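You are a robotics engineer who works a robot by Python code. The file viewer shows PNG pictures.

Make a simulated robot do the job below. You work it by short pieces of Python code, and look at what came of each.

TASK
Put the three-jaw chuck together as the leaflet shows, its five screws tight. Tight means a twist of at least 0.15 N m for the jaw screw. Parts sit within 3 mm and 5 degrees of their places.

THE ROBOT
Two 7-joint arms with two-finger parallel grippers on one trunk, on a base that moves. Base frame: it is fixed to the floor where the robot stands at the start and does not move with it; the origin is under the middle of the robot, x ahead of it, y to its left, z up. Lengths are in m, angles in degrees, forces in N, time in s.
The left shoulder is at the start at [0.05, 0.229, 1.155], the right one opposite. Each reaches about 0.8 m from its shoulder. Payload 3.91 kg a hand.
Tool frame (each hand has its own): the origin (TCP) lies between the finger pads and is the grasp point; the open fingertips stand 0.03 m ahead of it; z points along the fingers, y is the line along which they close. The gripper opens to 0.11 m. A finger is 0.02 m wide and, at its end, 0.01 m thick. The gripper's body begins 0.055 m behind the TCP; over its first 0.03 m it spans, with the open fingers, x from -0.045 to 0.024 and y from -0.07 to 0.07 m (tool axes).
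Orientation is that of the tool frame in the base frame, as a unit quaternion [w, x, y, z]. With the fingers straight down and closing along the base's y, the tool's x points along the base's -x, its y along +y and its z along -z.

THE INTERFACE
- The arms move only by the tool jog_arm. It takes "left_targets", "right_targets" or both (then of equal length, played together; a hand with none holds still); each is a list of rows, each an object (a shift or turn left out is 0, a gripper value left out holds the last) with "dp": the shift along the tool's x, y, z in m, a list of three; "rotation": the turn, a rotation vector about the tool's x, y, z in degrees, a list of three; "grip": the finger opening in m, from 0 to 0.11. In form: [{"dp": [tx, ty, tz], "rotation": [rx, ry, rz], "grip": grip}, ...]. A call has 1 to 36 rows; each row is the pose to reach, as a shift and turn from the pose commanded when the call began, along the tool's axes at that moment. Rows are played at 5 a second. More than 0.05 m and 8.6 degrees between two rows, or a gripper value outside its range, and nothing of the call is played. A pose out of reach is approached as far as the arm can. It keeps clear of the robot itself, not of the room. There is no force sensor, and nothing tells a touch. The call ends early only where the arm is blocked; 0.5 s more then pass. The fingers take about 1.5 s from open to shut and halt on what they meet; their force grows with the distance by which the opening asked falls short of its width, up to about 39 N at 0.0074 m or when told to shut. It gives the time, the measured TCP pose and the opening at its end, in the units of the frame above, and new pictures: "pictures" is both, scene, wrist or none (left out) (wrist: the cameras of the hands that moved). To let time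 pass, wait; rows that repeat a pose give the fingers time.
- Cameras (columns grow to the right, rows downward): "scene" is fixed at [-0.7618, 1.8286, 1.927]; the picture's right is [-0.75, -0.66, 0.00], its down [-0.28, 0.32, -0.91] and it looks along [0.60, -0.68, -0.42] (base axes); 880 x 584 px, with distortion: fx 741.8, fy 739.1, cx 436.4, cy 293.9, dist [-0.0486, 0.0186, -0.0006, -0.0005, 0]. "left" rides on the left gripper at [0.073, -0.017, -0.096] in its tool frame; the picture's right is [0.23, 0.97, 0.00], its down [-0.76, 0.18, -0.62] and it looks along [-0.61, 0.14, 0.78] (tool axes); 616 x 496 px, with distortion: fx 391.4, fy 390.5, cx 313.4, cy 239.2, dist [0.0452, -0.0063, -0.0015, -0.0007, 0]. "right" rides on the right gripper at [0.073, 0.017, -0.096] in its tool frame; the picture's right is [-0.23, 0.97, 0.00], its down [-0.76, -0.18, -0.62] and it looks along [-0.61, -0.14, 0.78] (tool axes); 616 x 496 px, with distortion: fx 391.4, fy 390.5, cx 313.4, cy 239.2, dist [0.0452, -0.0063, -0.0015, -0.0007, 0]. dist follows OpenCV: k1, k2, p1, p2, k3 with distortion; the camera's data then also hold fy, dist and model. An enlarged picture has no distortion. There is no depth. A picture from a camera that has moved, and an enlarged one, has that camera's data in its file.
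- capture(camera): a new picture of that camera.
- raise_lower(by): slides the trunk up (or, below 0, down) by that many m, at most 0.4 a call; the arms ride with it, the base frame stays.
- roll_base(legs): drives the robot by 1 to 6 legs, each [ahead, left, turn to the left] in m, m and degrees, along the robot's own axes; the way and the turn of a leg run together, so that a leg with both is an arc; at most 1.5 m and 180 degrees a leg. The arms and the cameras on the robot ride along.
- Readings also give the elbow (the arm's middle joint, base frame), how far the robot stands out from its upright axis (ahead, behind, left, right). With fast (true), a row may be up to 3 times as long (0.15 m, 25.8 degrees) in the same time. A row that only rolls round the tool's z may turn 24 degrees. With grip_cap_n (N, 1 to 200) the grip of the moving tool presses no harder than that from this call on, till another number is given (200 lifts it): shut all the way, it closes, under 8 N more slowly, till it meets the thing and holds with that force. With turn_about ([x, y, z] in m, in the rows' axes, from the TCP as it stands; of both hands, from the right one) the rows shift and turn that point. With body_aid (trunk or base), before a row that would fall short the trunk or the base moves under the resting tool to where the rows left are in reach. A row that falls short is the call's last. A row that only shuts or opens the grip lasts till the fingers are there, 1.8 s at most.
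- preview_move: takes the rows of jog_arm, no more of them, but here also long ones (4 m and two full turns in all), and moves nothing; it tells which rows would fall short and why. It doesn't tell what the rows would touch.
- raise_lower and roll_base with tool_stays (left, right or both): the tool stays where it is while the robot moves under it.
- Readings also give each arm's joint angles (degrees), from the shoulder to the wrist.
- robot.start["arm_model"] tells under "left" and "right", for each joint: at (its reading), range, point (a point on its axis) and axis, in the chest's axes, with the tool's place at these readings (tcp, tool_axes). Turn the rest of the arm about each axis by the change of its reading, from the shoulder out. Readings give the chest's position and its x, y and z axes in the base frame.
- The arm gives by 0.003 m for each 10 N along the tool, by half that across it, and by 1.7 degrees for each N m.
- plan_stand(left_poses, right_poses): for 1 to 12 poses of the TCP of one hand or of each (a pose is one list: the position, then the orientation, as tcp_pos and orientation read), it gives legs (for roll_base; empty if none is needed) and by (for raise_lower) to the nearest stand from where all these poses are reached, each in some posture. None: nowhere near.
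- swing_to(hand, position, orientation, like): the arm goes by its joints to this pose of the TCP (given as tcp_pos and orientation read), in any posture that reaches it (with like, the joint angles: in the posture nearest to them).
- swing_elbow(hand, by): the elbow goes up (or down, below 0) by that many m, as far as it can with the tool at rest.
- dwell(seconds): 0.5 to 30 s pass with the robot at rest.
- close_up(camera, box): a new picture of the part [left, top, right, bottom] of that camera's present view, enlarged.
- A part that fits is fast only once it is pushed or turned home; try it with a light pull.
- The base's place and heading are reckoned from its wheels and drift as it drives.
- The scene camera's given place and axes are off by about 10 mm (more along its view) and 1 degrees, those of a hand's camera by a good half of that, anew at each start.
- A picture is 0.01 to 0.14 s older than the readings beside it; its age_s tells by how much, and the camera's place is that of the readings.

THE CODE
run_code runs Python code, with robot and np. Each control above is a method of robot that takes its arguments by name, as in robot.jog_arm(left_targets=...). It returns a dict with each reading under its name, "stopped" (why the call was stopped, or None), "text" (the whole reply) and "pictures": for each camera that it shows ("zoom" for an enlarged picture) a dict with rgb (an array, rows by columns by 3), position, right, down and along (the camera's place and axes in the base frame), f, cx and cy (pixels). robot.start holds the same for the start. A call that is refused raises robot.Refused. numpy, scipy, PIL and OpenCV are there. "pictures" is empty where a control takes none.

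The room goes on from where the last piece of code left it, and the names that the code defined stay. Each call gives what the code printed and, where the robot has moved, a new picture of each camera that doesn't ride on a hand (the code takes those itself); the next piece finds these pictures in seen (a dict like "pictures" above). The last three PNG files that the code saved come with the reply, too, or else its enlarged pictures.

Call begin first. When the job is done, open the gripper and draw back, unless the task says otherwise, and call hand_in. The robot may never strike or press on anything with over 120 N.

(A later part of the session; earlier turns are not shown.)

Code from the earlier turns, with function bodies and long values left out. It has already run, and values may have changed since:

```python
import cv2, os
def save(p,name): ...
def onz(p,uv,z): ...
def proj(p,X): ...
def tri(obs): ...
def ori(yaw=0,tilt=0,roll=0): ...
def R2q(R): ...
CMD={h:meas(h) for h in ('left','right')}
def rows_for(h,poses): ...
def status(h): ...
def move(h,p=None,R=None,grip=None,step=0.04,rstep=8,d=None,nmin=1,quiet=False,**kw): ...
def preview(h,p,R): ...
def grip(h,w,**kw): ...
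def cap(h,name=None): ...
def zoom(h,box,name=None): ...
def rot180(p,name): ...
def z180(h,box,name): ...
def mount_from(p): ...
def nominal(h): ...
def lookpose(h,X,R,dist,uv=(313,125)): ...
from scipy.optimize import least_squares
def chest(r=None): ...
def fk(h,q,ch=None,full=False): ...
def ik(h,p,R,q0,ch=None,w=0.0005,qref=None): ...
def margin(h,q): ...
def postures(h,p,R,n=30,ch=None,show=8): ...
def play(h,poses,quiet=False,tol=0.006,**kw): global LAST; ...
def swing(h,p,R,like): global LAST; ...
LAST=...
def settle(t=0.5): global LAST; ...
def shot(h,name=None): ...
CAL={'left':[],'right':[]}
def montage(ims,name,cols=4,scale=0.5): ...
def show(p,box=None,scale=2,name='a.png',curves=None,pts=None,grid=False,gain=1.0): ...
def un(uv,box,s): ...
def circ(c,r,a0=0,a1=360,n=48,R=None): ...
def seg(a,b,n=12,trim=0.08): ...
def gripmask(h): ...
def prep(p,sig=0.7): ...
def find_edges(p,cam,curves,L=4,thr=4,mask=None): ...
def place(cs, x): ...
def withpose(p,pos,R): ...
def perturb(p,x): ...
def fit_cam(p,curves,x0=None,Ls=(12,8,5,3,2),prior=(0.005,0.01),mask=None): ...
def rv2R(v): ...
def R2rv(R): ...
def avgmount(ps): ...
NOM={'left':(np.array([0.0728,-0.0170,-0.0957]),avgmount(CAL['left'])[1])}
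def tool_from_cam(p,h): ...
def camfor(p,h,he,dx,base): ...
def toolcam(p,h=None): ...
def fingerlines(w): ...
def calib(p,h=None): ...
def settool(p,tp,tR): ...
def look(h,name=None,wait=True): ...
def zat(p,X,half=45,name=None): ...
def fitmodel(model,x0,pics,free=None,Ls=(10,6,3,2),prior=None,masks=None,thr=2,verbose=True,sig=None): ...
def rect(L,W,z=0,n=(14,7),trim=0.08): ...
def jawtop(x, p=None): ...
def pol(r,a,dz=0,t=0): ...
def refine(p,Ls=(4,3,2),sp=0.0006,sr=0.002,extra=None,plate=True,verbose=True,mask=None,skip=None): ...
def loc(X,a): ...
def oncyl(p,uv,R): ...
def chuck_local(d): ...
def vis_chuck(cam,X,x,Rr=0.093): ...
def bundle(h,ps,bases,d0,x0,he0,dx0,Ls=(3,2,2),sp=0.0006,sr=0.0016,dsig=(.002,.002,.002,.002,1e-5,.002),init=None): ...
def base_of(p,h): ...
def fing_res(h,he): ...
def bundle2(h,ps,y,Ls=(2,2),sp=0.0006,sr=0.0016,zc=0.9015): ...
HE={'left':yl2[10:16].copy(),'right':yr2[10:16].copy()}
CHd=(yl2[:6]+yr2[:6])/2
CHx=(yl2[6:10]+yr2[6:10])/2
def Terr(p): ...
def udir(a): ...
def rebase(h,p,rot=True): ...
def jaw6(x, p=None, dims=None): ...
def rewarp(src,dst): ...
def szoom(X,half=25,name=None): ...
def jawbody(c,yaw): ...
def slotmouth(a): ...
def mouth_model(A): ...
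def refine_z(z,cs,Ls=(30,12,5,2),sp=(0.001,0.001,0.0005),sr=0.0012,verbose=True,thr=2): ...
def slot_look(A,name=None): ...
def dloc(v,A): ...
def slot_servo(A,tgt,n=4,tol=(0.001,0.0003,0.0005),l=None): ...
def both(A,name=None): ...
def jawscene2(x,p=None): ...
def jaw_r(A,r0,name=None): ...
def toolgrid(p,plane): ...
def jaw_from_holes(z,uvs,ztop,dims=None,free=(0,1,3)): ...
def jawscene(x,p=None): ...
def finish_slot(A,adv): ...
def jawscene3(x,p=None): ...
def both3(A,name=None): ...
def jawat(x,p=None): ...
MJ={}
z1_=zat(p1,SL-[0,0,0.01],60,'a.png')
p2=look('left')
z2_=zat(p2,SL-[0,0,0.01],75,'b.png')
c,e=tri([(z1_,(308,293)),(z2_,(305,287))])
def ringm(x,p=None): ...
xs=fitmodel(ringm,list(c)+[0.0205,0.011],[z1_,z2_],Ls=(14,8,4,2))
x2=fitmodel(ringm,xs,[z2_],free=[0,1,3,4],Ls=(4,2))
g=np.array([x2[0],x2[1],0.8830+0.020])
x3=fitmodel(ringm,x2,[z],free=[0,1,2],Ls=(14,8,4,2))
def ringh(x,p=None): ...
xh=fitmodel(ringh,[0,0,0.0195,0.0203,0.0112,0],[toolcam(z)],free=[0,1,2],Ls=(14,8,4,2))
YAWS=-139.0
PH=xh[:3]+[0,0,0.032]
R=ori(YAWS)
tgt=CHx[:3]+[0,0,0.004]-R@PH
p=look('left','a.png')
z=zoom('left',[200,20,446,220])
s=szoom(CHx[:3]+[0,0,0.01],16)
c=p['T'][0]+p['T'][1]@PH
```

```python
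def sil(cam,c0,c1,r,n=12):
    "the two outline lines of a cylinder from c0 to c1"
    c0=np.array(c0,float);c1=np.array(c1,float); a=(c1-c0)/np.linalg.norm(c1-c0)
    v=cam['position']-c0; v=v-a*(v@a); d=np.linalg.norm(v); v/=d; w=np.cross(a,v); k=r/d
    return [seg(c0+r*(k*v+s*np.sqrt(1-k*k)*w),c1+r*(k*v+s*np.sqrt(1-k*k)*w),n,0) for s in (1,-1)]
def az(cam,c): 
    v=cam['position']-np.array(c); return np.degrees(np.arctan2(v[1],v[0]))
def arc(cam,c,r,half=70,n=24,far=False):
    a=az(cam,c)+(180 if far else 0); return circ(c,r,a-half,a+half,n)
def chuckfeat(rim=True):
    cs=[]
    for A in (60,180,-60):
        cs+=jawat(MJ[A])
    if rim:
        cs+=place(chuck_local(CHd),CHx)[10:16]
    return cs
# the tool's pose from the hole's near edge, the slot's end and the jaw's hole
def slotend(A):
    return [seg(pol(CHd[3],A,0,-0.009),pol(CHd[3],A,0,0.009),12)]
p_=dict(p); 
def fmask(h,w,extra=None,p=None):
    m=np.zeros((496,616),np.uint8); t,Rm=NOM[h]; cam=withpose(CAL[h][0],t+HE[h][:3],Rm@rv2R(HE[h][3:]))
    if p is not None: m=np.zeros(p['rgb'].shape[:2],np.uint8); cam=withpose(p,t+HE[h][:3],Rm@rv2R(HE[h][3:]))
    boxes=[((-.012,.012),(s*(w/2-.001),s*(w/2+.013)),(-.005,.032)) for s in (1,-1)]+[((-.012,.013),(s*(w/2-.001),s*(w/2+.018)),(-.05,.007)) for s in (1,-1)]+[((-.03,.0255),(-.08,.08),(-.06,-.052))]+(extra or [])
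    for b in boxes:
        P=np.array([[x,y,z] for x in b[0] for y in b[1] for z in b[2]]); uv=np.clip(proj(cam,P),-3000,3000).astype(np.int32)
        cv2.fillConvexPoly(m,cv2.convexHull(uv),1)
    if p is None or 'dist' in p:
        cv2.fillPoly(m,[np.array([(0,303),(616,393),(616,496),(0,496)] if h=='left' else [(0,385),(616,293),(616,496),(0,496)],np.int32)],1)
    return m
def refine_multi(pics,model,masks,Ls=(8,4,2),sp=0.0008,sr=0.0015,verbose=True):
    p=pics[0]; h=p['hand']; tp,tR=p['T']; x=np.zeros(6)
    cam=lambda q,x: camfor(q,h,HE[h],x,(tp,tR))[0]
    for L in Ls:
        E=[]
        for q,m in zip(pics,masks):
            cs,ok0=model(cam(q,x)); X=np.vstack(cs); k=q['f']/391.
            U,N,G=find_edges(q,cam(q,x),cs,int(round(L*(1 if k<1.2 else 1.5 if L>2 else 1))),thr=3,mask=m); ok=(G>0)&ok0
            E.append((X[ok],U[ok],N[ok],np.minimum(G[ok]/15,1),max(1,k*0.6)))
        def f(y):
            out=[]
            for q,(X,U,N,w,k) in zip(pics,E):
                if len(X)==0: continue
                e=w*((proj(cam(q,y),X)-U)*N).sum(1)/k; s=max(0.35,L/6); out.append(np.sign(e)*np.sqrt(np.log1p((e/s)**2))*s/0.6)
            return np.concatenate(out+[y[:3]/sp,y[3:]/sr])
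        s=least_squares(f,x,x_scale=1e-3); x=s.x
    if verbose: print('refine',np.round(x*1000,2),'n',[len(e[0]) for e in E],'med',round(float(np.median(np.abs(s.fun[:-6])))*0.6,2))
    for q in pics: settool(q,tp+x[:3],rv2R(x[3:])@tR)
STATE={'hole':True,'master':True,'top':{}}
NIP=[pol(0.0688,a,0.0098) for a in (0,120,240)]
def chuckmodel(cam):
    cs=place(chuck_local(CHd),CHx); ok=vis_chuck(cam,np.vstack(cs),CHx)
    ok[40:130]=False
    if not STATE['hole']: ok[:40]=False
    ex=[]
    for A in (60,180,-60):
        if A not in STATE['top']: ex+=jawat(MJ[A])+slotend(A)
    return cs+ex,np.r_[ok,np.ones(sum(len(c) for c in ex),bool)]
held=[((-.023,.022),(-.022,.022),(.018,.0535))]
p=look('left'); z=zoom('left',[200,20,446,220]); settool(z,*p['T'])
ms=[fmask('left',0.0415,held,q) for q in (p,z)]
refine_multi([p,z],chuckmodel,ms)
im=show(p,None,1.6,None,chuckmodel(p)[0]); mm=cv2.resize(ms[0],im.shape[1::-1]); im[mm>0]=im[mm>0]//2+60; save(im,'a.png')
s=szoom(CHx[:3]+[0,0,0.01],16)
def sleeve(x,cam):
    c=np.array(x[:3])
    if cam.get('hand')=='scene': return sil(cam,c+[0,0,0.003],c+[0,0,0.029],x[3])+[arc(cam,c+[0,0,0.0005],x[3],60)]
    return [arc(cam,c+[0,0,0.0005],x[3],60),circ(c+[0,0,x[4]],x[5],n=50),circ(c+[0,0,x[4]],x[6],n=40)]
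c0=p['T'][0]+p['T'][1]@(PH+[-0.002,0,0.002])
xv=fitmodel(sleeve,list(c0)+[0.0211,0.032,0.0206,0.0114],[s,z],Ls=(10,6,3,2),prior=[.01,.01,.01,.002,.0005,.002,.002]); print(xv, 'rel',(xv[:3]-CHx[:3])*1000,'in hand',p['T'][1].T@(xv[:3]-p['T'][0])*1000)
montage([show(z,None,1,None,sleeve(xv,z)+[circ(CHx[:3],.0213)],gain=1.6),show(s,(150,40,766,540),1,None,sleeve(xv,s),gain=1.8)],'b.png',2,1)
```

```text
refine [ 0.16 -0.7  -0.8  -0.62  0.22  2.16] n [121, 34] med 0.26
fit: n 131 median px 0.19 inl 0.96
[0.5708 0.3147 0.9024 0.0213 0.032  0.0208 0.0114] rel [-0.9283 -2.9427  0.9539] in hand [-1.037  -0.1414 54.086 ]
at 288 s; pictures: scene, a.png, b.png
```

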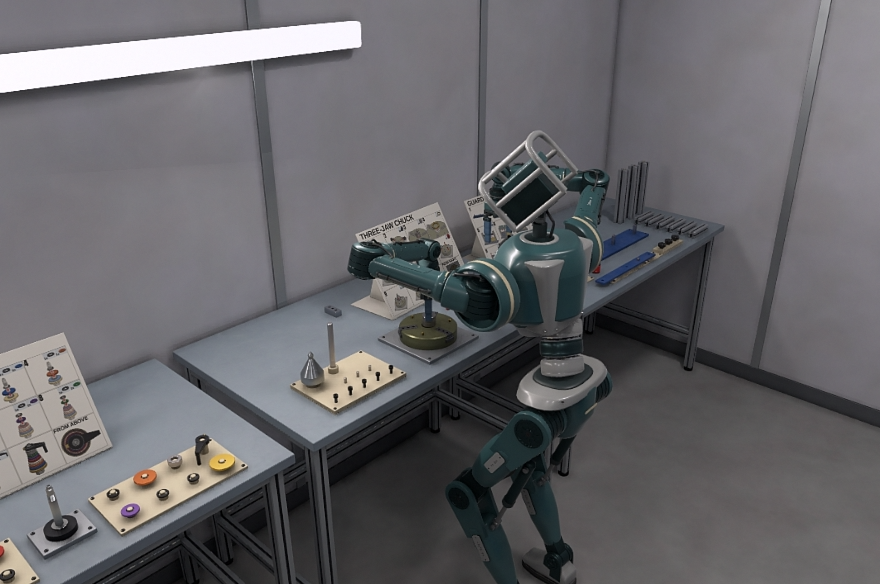

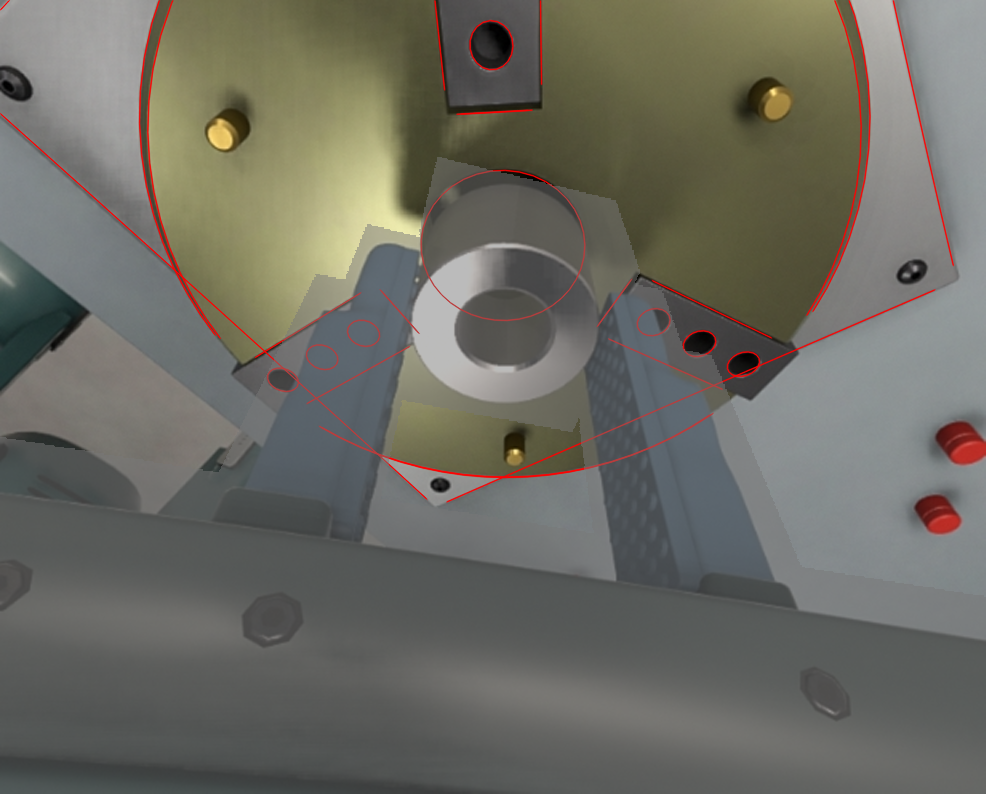

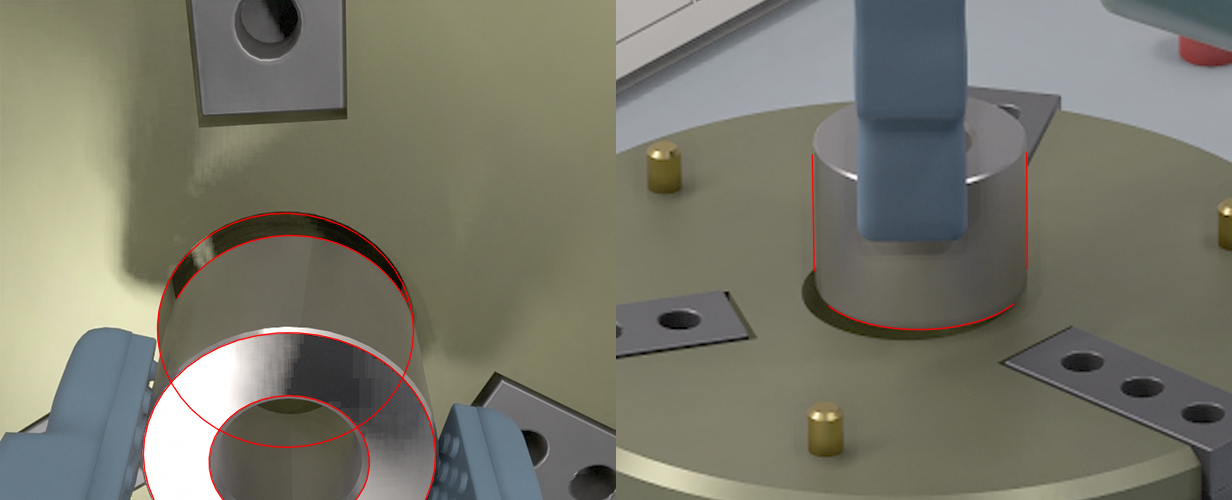

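```python
SLV=xv.copy(); PH=p['T'][1].T@(xv[:3]-p['T'][0])
def sleeve_meas(name=None):
    p=look('left'); z=zoom('left',[200,20,446,220]); settool(z,*p['T'])
    refine_multi([p,z],chuckmodel,[fmask('left',0.0415,held,q) for q in (p,z)],verbose=False)
    s=szoom(CHx[:3]+[0,0,0.01],16)
    c0=p['T'][0]+p['T'][1]@PH
    xv=fitmodel(sleeve,list(c0)+list(SLV[3:]),[s,z],free=[0,1,2],Ls=(6,3,2),verbose=False)
    print('rel',np.round((xv[:3]-CHx[:3])*1000,2),'by wrist',np.round((c0-CHx[:3])*1000,2),'rot',Terr(p)[1])
    if name: montage([show(z,None,1,None,sleeve(xv,z)+[circ(CHx[:3],.0213)],gain=1.6),show(s,(150,40,766,540),1,None,sleeve(xv,s),gain=1.8)],name,2,1)
    return xv[:3]-CHx[:3]
def servo(h,measfn,zt,tol=0.0003,n=8,e=None,gain=0.8,ztol=0.001):
    for i in range(n):
        if e is None: e=measfn()
        if np.hypot(*e[:2])<tol and abs(e[2]-zt)<ztol: return e
        d=np.array([0,0,zt])-e
        if np.hypot(*e[:2])<0.0015: d[:2]*=gain
        if abs(d[2])<ztol*0.7: d[2]=0
        move(h,d=d,quiet=True); e=None
    return measfn()
move('left',d=[0,0,0.001],quiet=True)
e=servo('left',sleeve_meas,0.002)
e=sleeve_meas('a.png')
```

```text
rel [-0.89 -2.92  2.14] by wrist [-0.84 -2.92  2.24] rot [-0.02  0.05  0.23]
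rel [0.3  0.1  2.32] by wrist [0.31 0.08 2.35] rot [0.02 0.09 0.3 ]
rel [ 0.25 -0.01  2.31] by wrist [ 0.27 -0.01  2.35] rot [0.03 0.09 0.27]
rel [0.26 0.01 2.32] by wrist [ 0.26 -0.01  2.34] rot [0.03 0.09 0.27]
at 291 s; pictures: scene, a.png
```

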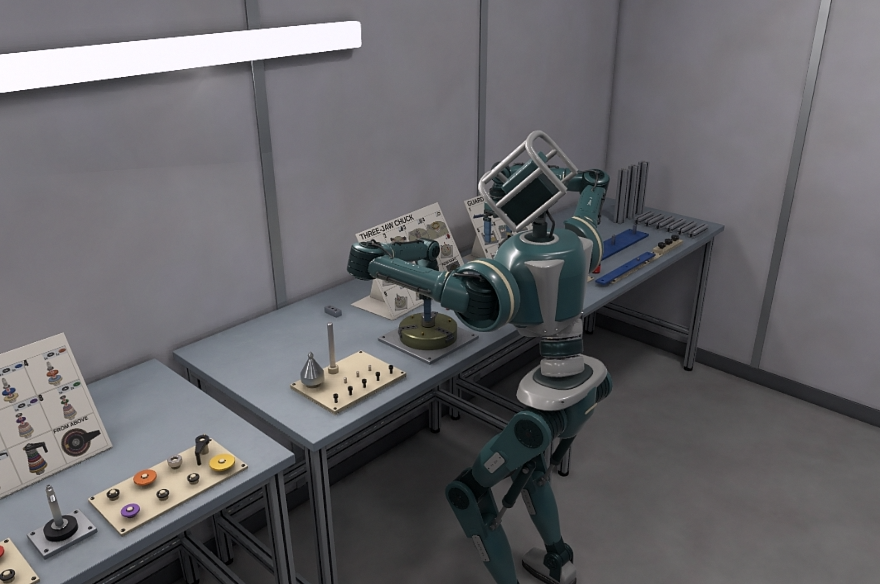

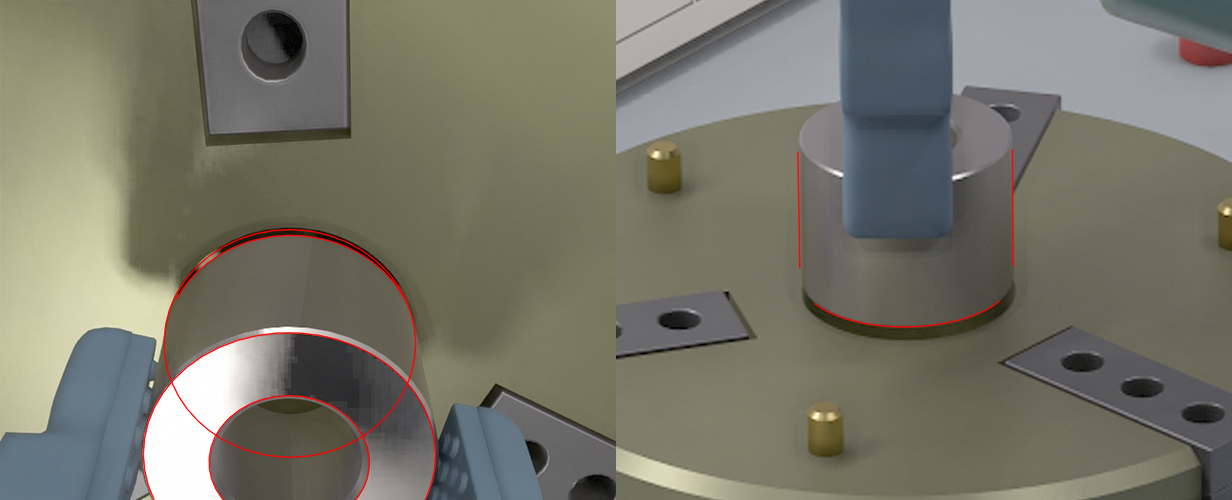

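```python
def sleeve_top(name=None):
    p=look('left'); z=zoom('left',[200,90,446,290]); settool(z,*p['T'])
    refine_multi([p,z],chuckmodel,[fmask('left',0.0415,held,q) for q in (p,z)],verbose=False)
    xh=fitmodel(ringh,[PH[0],PH[1],PH[2]-0.032,SLV[5],SLV[6],0],[toolcam(z)],free=[0,1,2],Ls=(8,4,2),verbose=False)
    top=p['T'][0]+p['T'][1]@xh[:3]
    print('top rel',np.round((top-CHx[:3])*1000,2),'in hand',np.round(xh[:3]*1000,2),'err',*Terr(p))
    if name: szoom(CHx[:3]+[0,0,0.01],16,name)
    return top-CHx[:3]
sleeve_top()
move('left',d=[-0.0001,0,-0.006],step=0.002,quiet=True)
sleeve_top('a.png')
```

```text
top rel [ 0.21 -0.07 34.45] in hand [-1.09 -0.18 22.05] err [ 0.58 -1.52  0.05] [0.03 0.06 0.26]
top rel [ 0.51 -0.11 27.98] in hand [-1.09 -0.18 22.06] err [ 1.   -1.58 -0.41] [0.07 0.13 0.26]
at 293 s; pictures: scene, a.png
```

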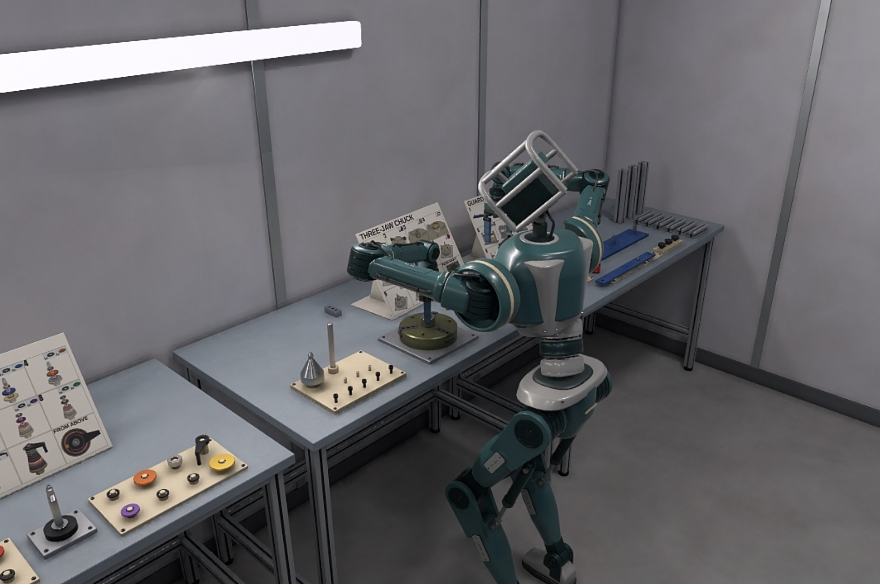

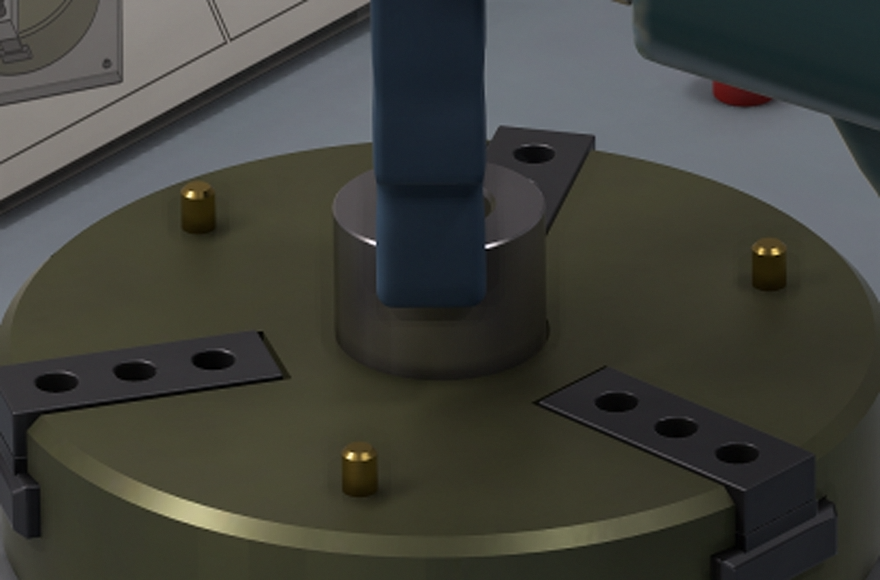

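```python
move('left',d=[-0.0004,0,-0.009],step=0.003,quiet=True)
t=sleeve_top()
if t[2]<0.021:
    move('left',d=[0,0,-0.009],step=0.003,quiet=True)
    t=sleeve_top('a.png')
```

```text
top rel [-0.04  0.08 19.35] in hand [-1.09 -0.18 22.06] err [ 0.85 -1.37 -0.04] [0.02 0.13 0.24]
top rel [-0.32 -0.22 10.45] in hand [-1.09 -0.17 22.06] err [ 0.55 -1.69  0.07] [0.08 0.07 0.22]
at 296 s; pictures: scene, a.png
```

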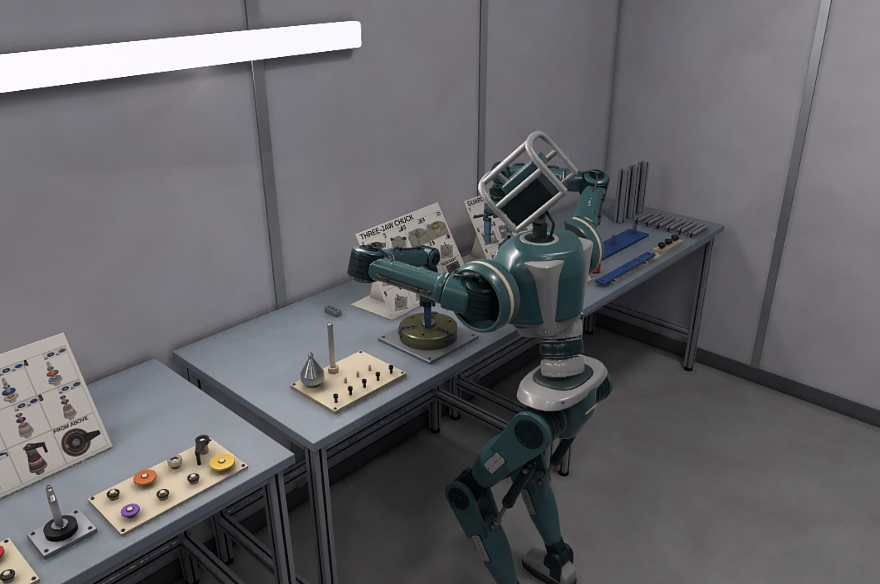

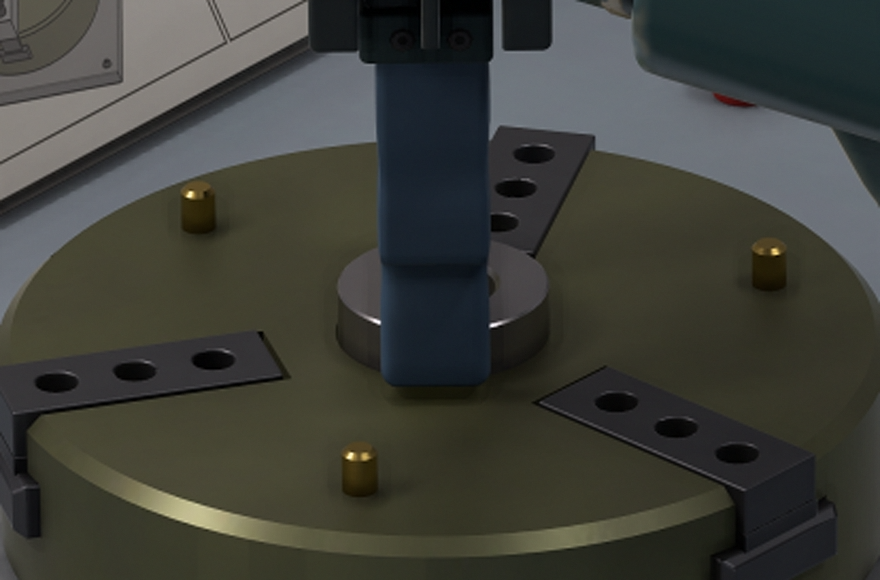

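```python
def ringtop(x,p=None): return [circ(x[:3],x[3],n=60),circ(x[:3],x[4],n=40)]
def sleeve_h(name=None,z0=0.008):
    s=szoom(CHx[:3]+[0,0,0.01],12)
    x=fitmodel(ringtop,list(CHx[:3]+[0,0,z0])+[SLV[5],SLV[6]],[s],free=[2],Ls=(12,6,3,2),verbose=False)
    if name: show(s,None,1,name,ringtop(x),gain=1.5)
    return x[2]-CHx[2]
grip('left',0.052,quiet=True)
move('left',d=[0,0,0.045],quiet=True); grip('left',0.020,quiet=True)
print('h',sleeve_h('a.png'))
p=look('left'); refine_multi([p],chuckmodel,[fmask('left',0.02,[((-.03,.03),(-.03,.03),(.06,.08))],p)]); rebase('left',p)
STATE['hole']=False
move('left',CHx[:3]+[0,0,0.030+0.012],ori(YAWS),step=0.012,quiet=True)
for dz in (0.007,0.003,-0.001):
    move('left',CHx[:3]+[0,0,0.030+dz],step=0.002,quiet=True); p=look('left'); print(dz,np.round((p['T'][0]-CHx[:3]-[0,0,0.03])*1000,1))
move('left',d=[0,0,0.05],quiet=True)
print('h',sleeve_h('b.png'))
```

```text
h 0.007832169413082068
refine [-0.44 -0.92  0.46 -0.79 -0.81  0.04] n [188] med 0.27
0.007 [1.9 0.2 9. ]
!! None | 
left t=302 p=[0.5738 0.318  0.9405] err_mm=[2.1 0.4 6. ] rot_err=[ 0.11  0.04 -0.4 ] grip=0.0203 J=[100.2, 22.4, -106.8, 109.9, 94.7, -74.8, -54.2]
time: 302.0
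left_tcp_pos: [0.5738, 0.318, 0.9405]
left_orientation: [-0.001, 0.938, 0.347, 0.0]
left_grip_width: 0.0203
left_joint angles: [100.2, 22.4, -106.8, 109.9, 94.7, -74.8, -54.2]
left_elbow: [0.5302, 0.6062, 1.2085]
right_tcp_pos: [0.5988, -0.0707, 1.1003]
right_orientation: [-0.002, 0.0, 1.0, 0.0]
right_grip_width: 0.1098
right_joint angles: [139.3, 65.7, -126.4, 106.4, 110.5, -94.4, 35.7]
right_elbow: [0.3481, -0.2304, 1.2589]
left joints allow a turn about the tool's z of: [110.0, -250.0]
trunk travel left (down, up): [-0.38, 0.123]
robot x, y, heading: [0.191, 0.2724, 0.4]
stands out: [0.453, 0.295, 0.391, 0.575]
chest position: [0.1911, 0.274, 1.161]
chest axes: [[1.0, 0.006, 0.0007], [-0.006, 1.0, 0.0001], [-0.0007, -0.0001, 1.0]]
Traceback (most recent call last):
  File "code82", line 15, in <module>
    move('left',CHx[:3]+[0,0,0.030+dz],step=0.002,quiet=True); p=look('left'); print(dz,np.round((p['T'][0]-CHx[:3]-[0,0,0.03])*1000,1))
    ~~~~^^^^^^^^^^^^^^^^^^^^^^^^^^^^^^^^^^^^^^^^^^^^^^^^^^^^^
  File "code6", line 49, in move
    return play(h,poses,quiet=quiet,**kw)
  File "code17", line 13, in play
    print(r['text']); sync(h); raise RuntimeError('stopped/short')
                               ^^^^^^^^^^^^^^^^^^^^^^^^^^^^^^^^^^^
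RuntimeError: stopped/short
at 302 s; pictures: scene, a.png
```

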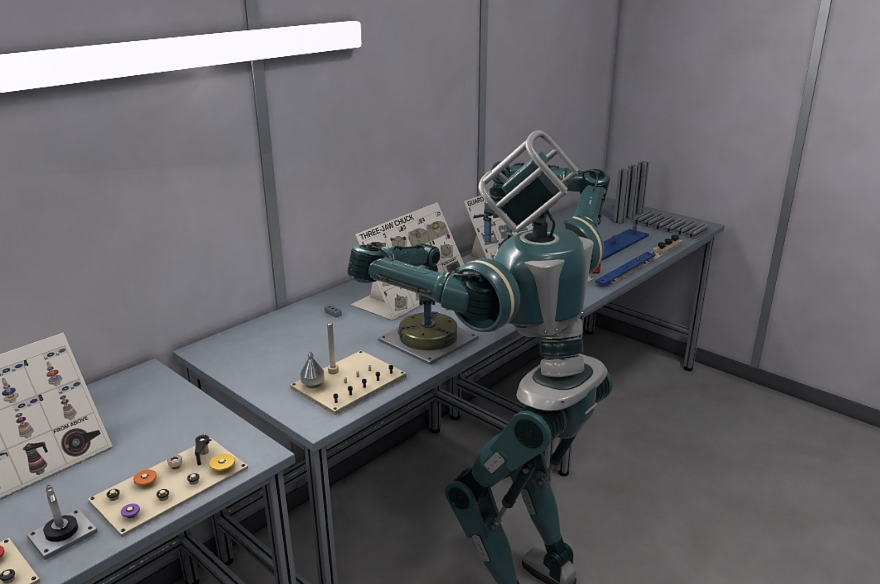

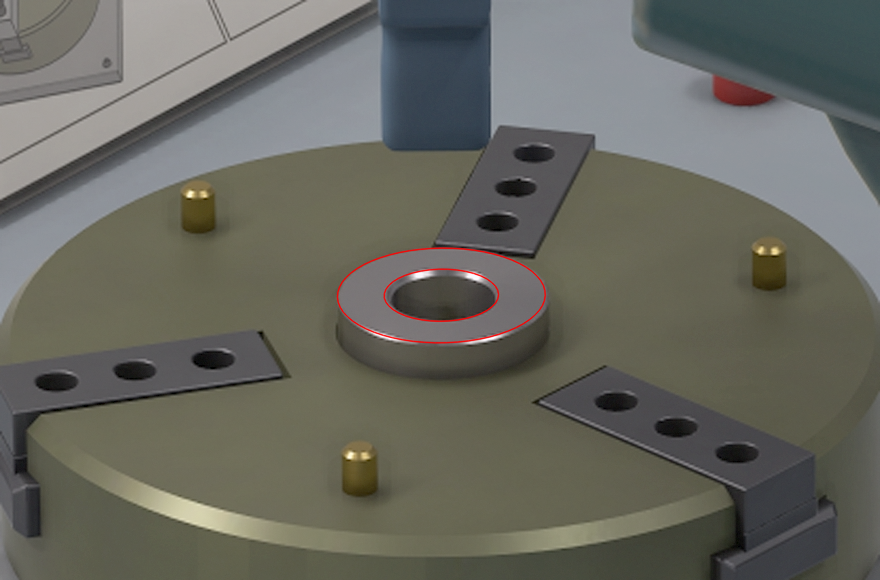

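```python
CMD['left']=(CHx[:3]+[0,0,0.033],ori(YAWS))
move('left',d=[0,0,0.055],step=0.02)
print('h',sleeve_h('b.png'))
move('left',[0.66,0.48,1.06],ori(-60),grip=0.03)
R=ori(0); move('right',lookpose('right',[0.54,-0.09,0.86],R,0.25,(313,140)),R)
W2=look('right','a.png')
```

```text
left t=303 p=[0.5719 0.3186 0.9891] err_mm=[ 0.2  1.  -0.4] rot_err=[ 0.11  0.04 -0.4 ] grip=0.0203 J=[105.1, 23.5, -102.8, 110.4, 100.8, -79.1, -55.4]
h 0.007793443665963684
left t=306 p=[0.662  0.4827 1.0584] err_mm=[ 2.   2.7 -1.6] rot_err=[-0.31 -0.08 -0.26] grip=0.0301 J=[115.3, 43.1, -108.2, 97.7, 108.0, -87.0, -9.4]
right t=307 p=[ 0.5114 -0.0856  0.9915] err_mm=[-0.4 -2.1  0.1] rot_err=[0.   0.11 0.  ] grip=0.1098 J=[131.0, 88.5, -127.0, 128.9, 93.3, -92.5, 40.5]
at 307 s; pictures: scene, b.png, a.png
```

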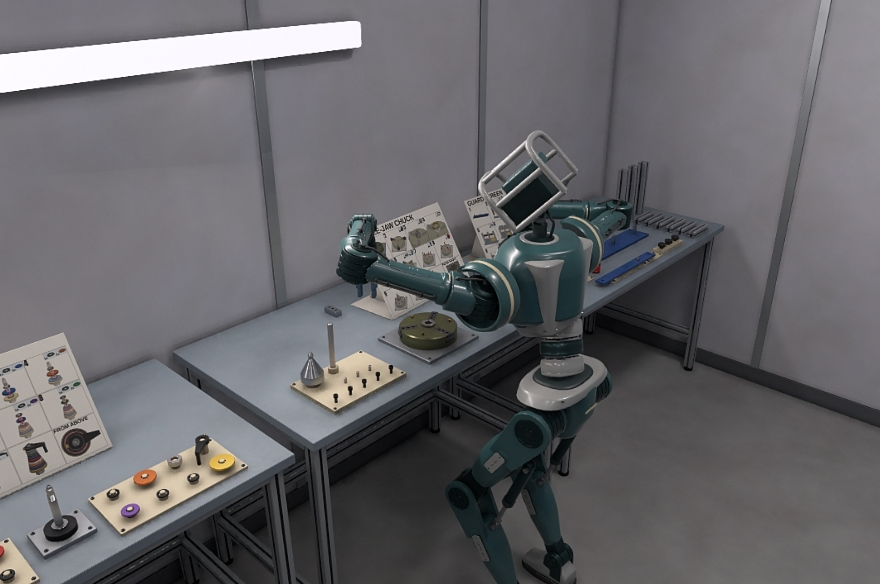

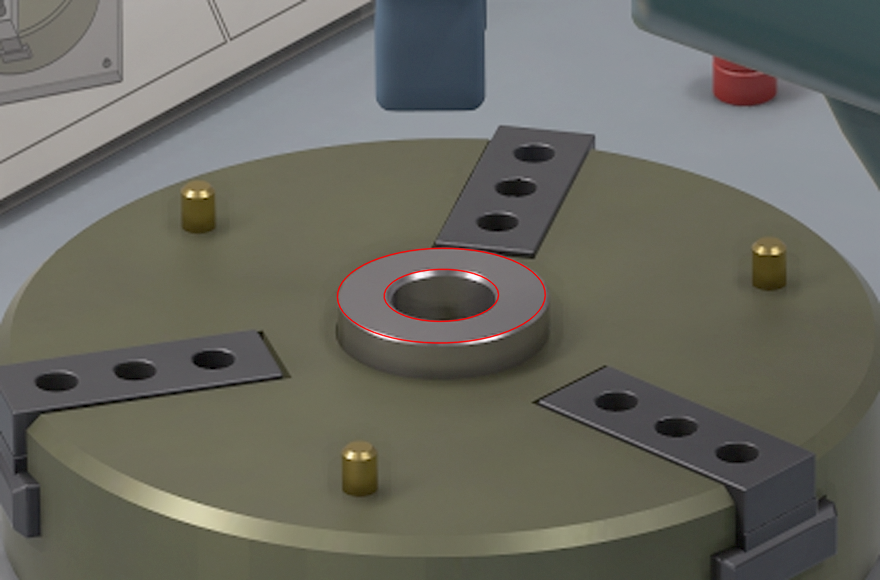

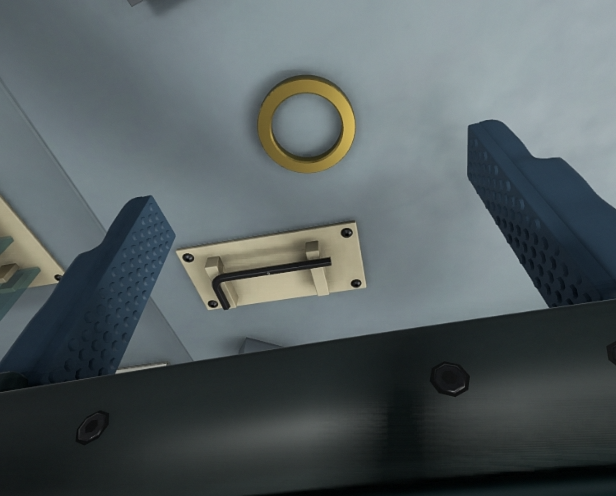

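```python
c0=onz(W2,(307,126),0.857); print(c0)
zr1=zat(W2,c0,62,'a.png')
move('right',[c0[0]-0.003,c0[1],0.925],ori(45),grip=0.085); settle(0.5)
p=look('right'); zr2=zat(p,c0,105,'b.png')
print(LAST['right_elbow'])
```

```text
[ 0.5307 -0.0907  0.857 ]
right t=309 p=[ 0.5272 -0.0891  0.9249] err_mm=[-0.5  1.6 -0.1] rot_err=[0.12 0.3  0.18] grip=0.085 J=[119.7, 85.3, -130.2, 124.5, 86.2, -80.1, -6.1]
[0.2872, -0.2632, 1.1684]
at 310 s; pictures: scene, a.png, b.png
```

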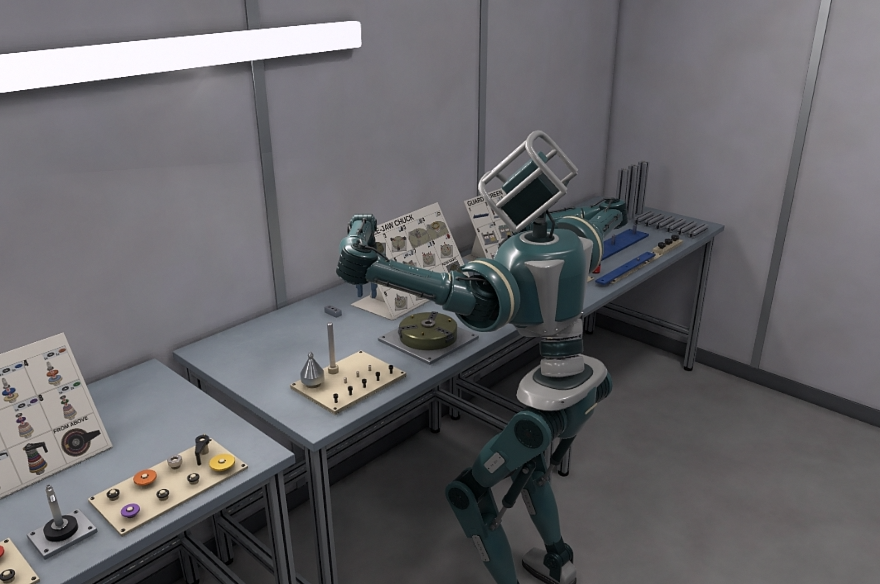

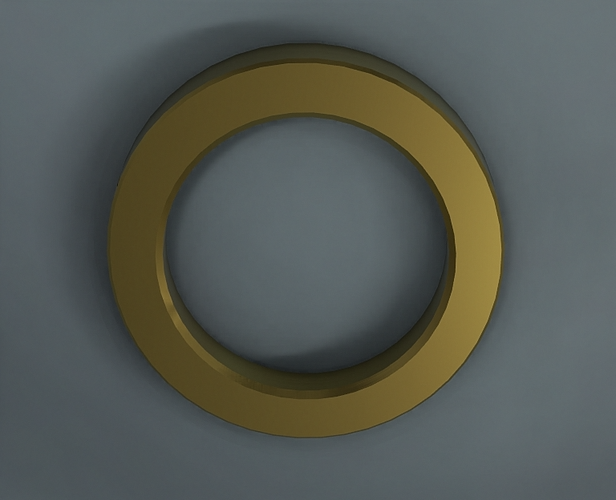

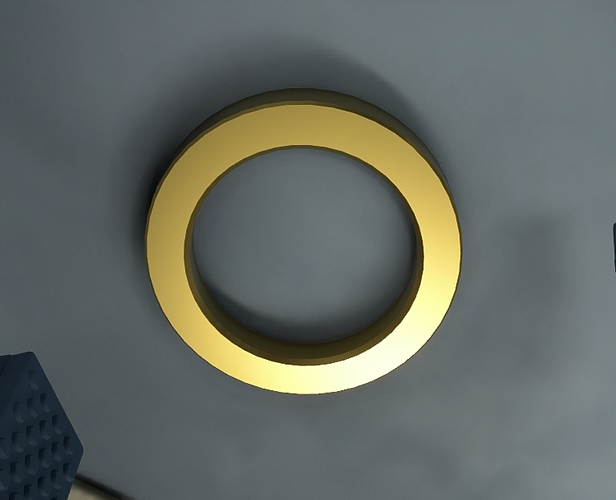

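```python
xr=fitmodel(ringm,list(onz(zr2,(304,254),0.858))+[0.0305,0.0232],[zr1,zr2],Ls=(14,8,4,2)); print(xr)
xr2=fitmodel(ringm,np.r_[xr[:2],0.858,xr[3:]],[zr2],free=[0,1,3,4],Ls=(10,4,2)); print(xr2)
show(zr2,None,1.3,'a.png',ringm(xr2)+[circ(xr2[:3]-[0,0,0.008],xr2[3]+0.0005),circ(xr2[:3]-[0,0,0.007],xr2[4]-0.001)],gain=1.8)
```

```text
fit: n 189 median px 0.44 inl 0.9
[ 0.5308 -0.091   0.8626  0.0288  0.0221]
fit: n 100 median px 0.08 inl 1.0
[ 0.5332 -0.0898  0.858   0.0294  0.0226]
at 310 s; pictures: a.png
```

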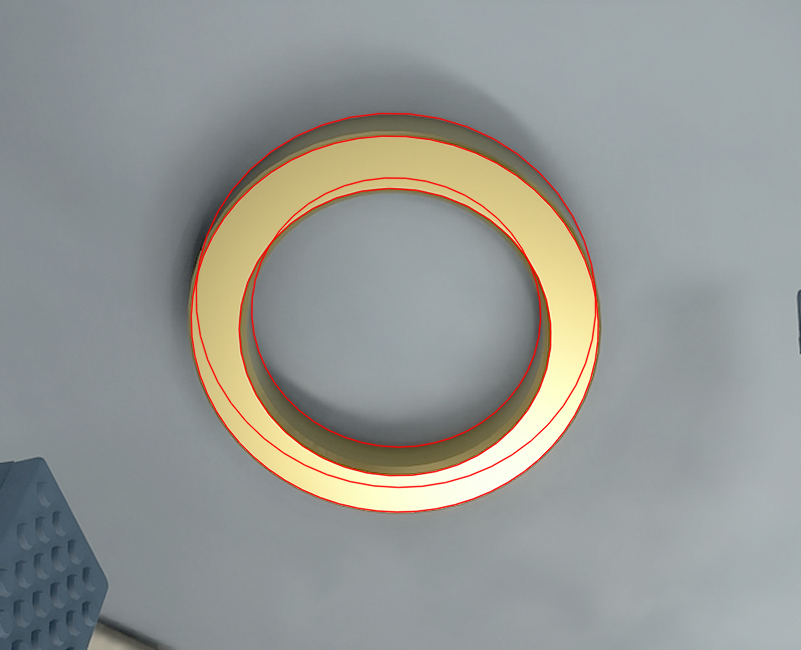

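```python
rebase('right',p)
move('right',[xr2[0],xr2[1],0.893],ori(45),grip=0.074,step=0.012)
p=look('right'); z=zat(p,xr2[:3],115); x3=fitmodel(ringm,xr2,[z],free=[0,1,2],Ls=(14,8,4,2)); print(x3); rebase('right',p)
move('right',[x3[0],x3[1],x3[2]+0.0243],ori(45),step=0.006)
grip('right',0.0)
move('right',d=[0,0,0.07],step=0.02)
p=look('right'); z=zoom('right',[170,80,466,320]); settool(z,*p['T'])
def ringh2(x,p=None): 
    R=rv2R([x[6],x[5],0]); return [circ(x[:3],x[3],-55,55,30,R),circ(x[:3],x[3],130,230,20,R),circ(x[:3],x[4],n=60,R=R)]
xh=fitmodel(ringh2,[0,0,0.0243,xr2[3],xr2[4],0,0],[toolcam(z)],free=[0,1,2],Ls=(14,8,4,2)); print(xh*1000)
print(fitmodel(ringh2,xh,[toolcam(z)],free=[0,1,2,5,6],Ls=(3,2))*1000)
show(toolcam(z),None,1.2,'a.png',ringh2(xh),gain=1.5)
```

```text
right t=311 p=[ 0.5318 -0.092   0.8922] err_mm=[-1.4 -2.2 -0.8] rot_err=[-0.11 -0.04 -0.08] grip=0.0742 J=[114.6, 82.8, -132.2, 122.2, 82.7, -73.5, -5.2]
fit: n 100 median px 0.08 inl 1.0
[ 0.5324 -0.0901  0.8583  0.0294  0.0226]
right t=312 p=[ 0.5354 -0.0902  0.8831] err_mm=[ 3.  -0.1  0.5] rot_err=[-0.11 -0.04 -0.08] grip=0.0742 J=[114.1, 81.7, -133.0, 121.8, 82.4, -72.2, -4.7]
right t=313 p=[ 0.5353 -0.0903  0.8832] err_mm=[ 2.9 -0.2  0.6] rot_err=[-0.11 -0.04 -0.08] grip=0.0575 J=[114.1, 81.7, -133.0, 121.7, 82.5, -72.2, -4.7]
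right t=314 p=[ 0.5324 -0.0907  0.9528] err_mm=[-0.  -0.6  0.2] rot_err=[-0.11 -0.04 -0.08] grip=0.0575 J=[120.5, 85.2, -123.6, 124.3, 90.0, -86.1, -6.2]
fit: n 107 median px 0.1 inl 1.0
[ 1.1943  0.2917 23.6684 29.387  22.5609  0.      0.    ]
fit: n 107 median px 0.09 inl 1.0
[ 1.1826  0.2825 23.6948 29.387  22.5609 -0.9624 -1.8628]
at 315 s; pictures: scene, a.png
```

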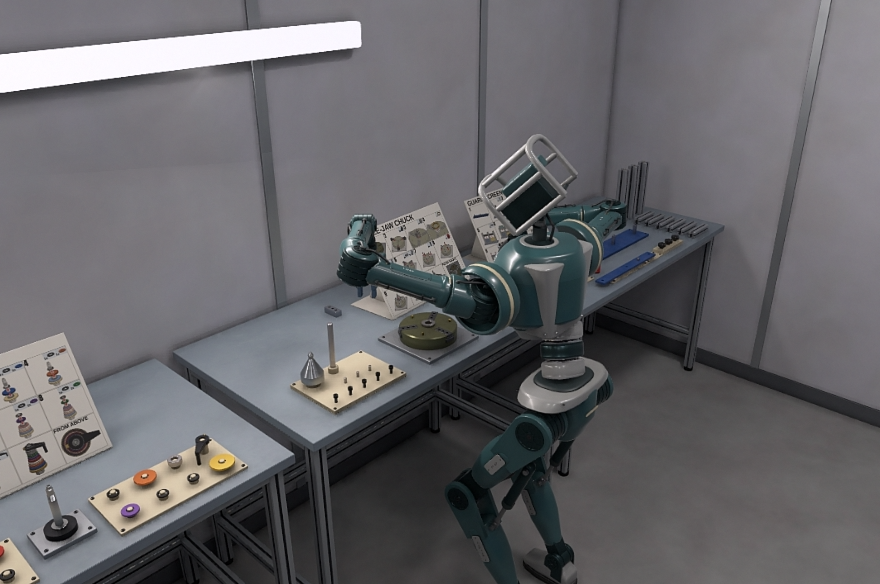

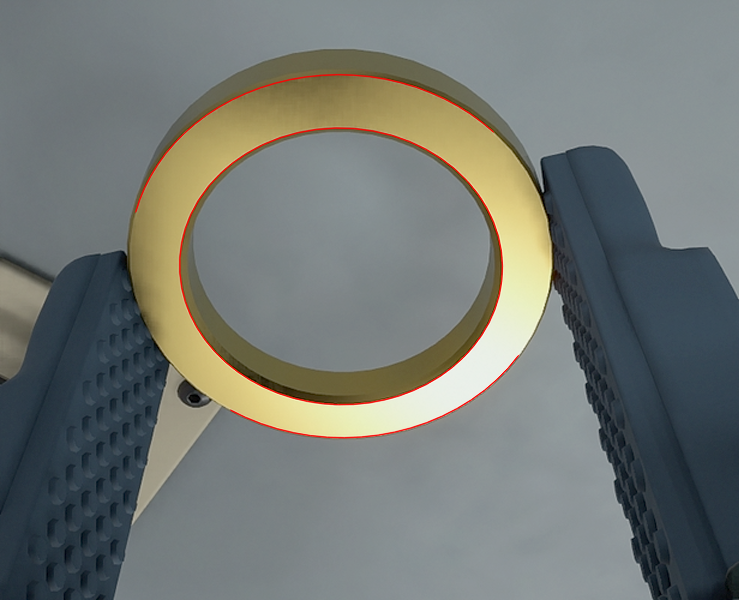

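```python
move('left',[0.68,0.56,1.10],ori(-40),quiet=True)
PH=xh[:3].copy(); RG=xr2[3:5].copy()
R=ori(41); SLT=CHx[:3]+[0,0,0.0078]
tgt=SLT+[0,0,0.0125]-R@PH
move('right',[0.56,0.05,1.0],R); move('right',tgt+[0,0,0.04]); move('right',tgt,step=0.012)
heldR=[((-.031,.033),(-.031,.031),(.022,.033))]
def ring_meas(name=None,first=False):
    global SLT
    p=look('right'); z=zoom('right',[170,60,466,300]); settool(z,*p['T'])
    refine_multi([p,z],chuckmodel,[fmask('right',0.0575,heldR,q) for q in (p,z)],verbose=first)
    s=szoom(CHx[:3]+[0,0,0.015],14)
    c0=p['T'][0]+p['T'][1]@PH
    def m(x,cam):
        if cam.get('hand')=='scene':
            a=az(cam,x[:3]); return [circ(x[:3],RG[0],a+k*90-50,a+k*90+50,20) for k in (1,3)]+[circ(x[:3],RG[1],a+k*90-50,a+k*90+50,20) for k in (1,3)]
        a=az(cam,x[:3]); return [circ(x[:3],RG[0],a-50,a+50,30),circ(x[:3],RG[1],n=60)]
    xv=fitmodel(m,c0,[s,z],Ls=(8,4,2),verbose=first)
    sl=fitmodel(lambda x,c:[circ(x[:3],SLV[6],n=50)],SLT,[z],free=[0,1],Ls=(6,3,2),verbose=first)
    print('rel',np.round((xv[:3]-sl)*1000,2),'by wrist',np.round((c0-sl)*1000,2),'sleeve',np.round((sl-CHx[:3])*1000,2),'rot',Terr(p)[1])
    if name: montage([show(z,None,1,None,m(xv,z)+[circ(sl,SLV[6])],gain=1.6),show(s,(150,40,766,540),1,None,m(xv,s),gain=1.8)],name,2,1)
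    return xv[:3]-sl
e=ring_meas('a.png',True)
```

```text
right t=317 p=[0.5607 0.0502 0.9984] err_mm=[ 0.7  0.2 -1.6] rot_err=[-0.15  0.07  0.11] grip=0.0575 J=[118.0, 57.7, -115.0, 124.4, 101.6, -81.2, 21.8]
right t=319 p=[0.5731 0.3163 0.9845] err_mm=[ 0.3 -1.9 -1. ] rot_err=[-0.15  0.07  0.11] grip=0.0575 J=[110.6, 6.7, -107.1, 98.4, 108.9, -73.5, 45.0]
right t=320 p=[0.5739 0.3182 0.9457] err_mm=[1.1 0.  0.2] rot_err=[-0.21 -0.08  0.11] grip=0.0575 J=[106.5, 5.5, -110.1, 98.2, 104.5, -70.2, 46.3]
refine [ 0.27 -0.13 -1.46 -0.43  1.26 -0.75] n [162, 63] med 0.22
fit: n 135 median px 0.17 inl 0.9
fit: n 50 median px 0.26 inl 1.0
rel [ 1.14  0.31 10.88] by wrist [ 1.13  0.31 10.85] sleeve [-0.19  0.28  7.8 ] rot [-0.15  0.05  0.22]
at 321 s; pictures: scene, a.png
```

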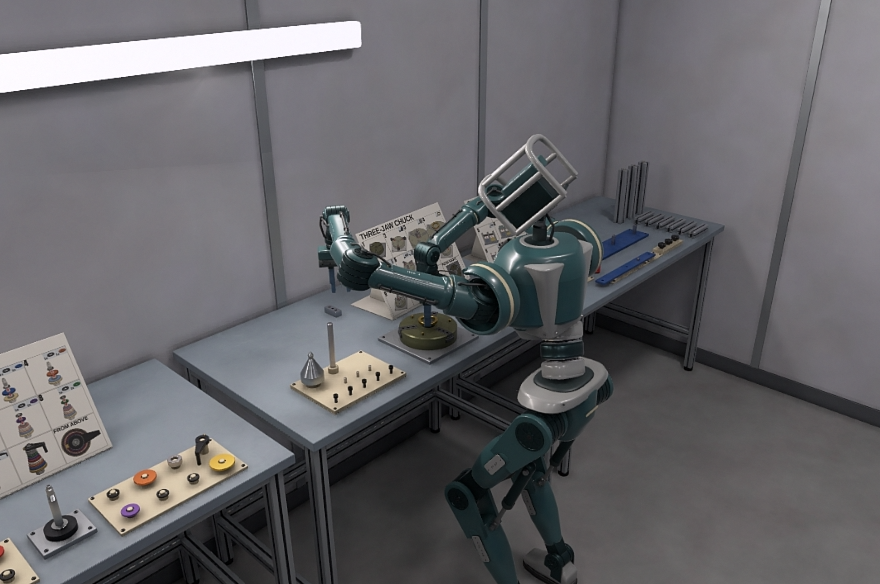

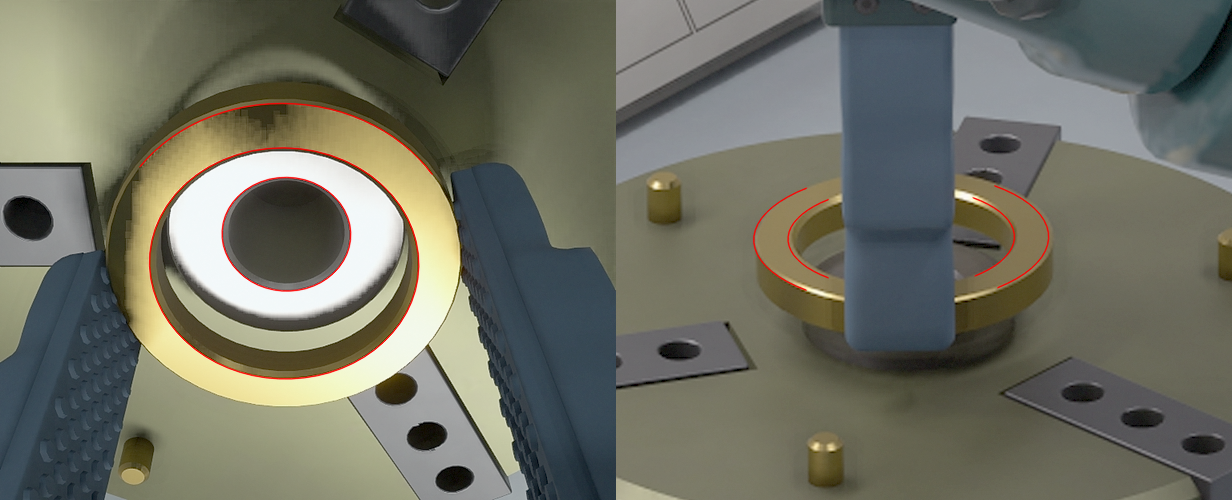

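```python
e=servo('right',ring_meas,0.0105,e=e,tol=0.00035)
move('right',d=[0,0,-0.006],step=0.002,quiet=True)
e=ring_meas('a.png')
```

```text
rel [ 0.46 -0.38 10.66] by wrist [ 0.43 -0.38 10.67] sleeve [-0.16  0.29  7.8 ] rot [-0.15  0.09  0.21]
rel [ 0.46 -0.38 10.61] by wrist [ 0.42 -0.39 10.62] sleeve [-0.16  0.3   7.8 ] rot [-0.16  0.09  0.2 ]
rel [ 0.13 -0.02 10.21] by wrist [ 0.11 -0.02 10.19] sleeve [-0.17  0.29  7.8 ] rot [-0.16  0.09  0.21]
rel [ 0.13 -0.09  4.71] by wrist [ 0.1  -0.1   4.72] sleeve [-0.19  0.3   7.8 ] rot [-0.15  0.08  0.23]
at 325 s; pictures: scene, a.png
```

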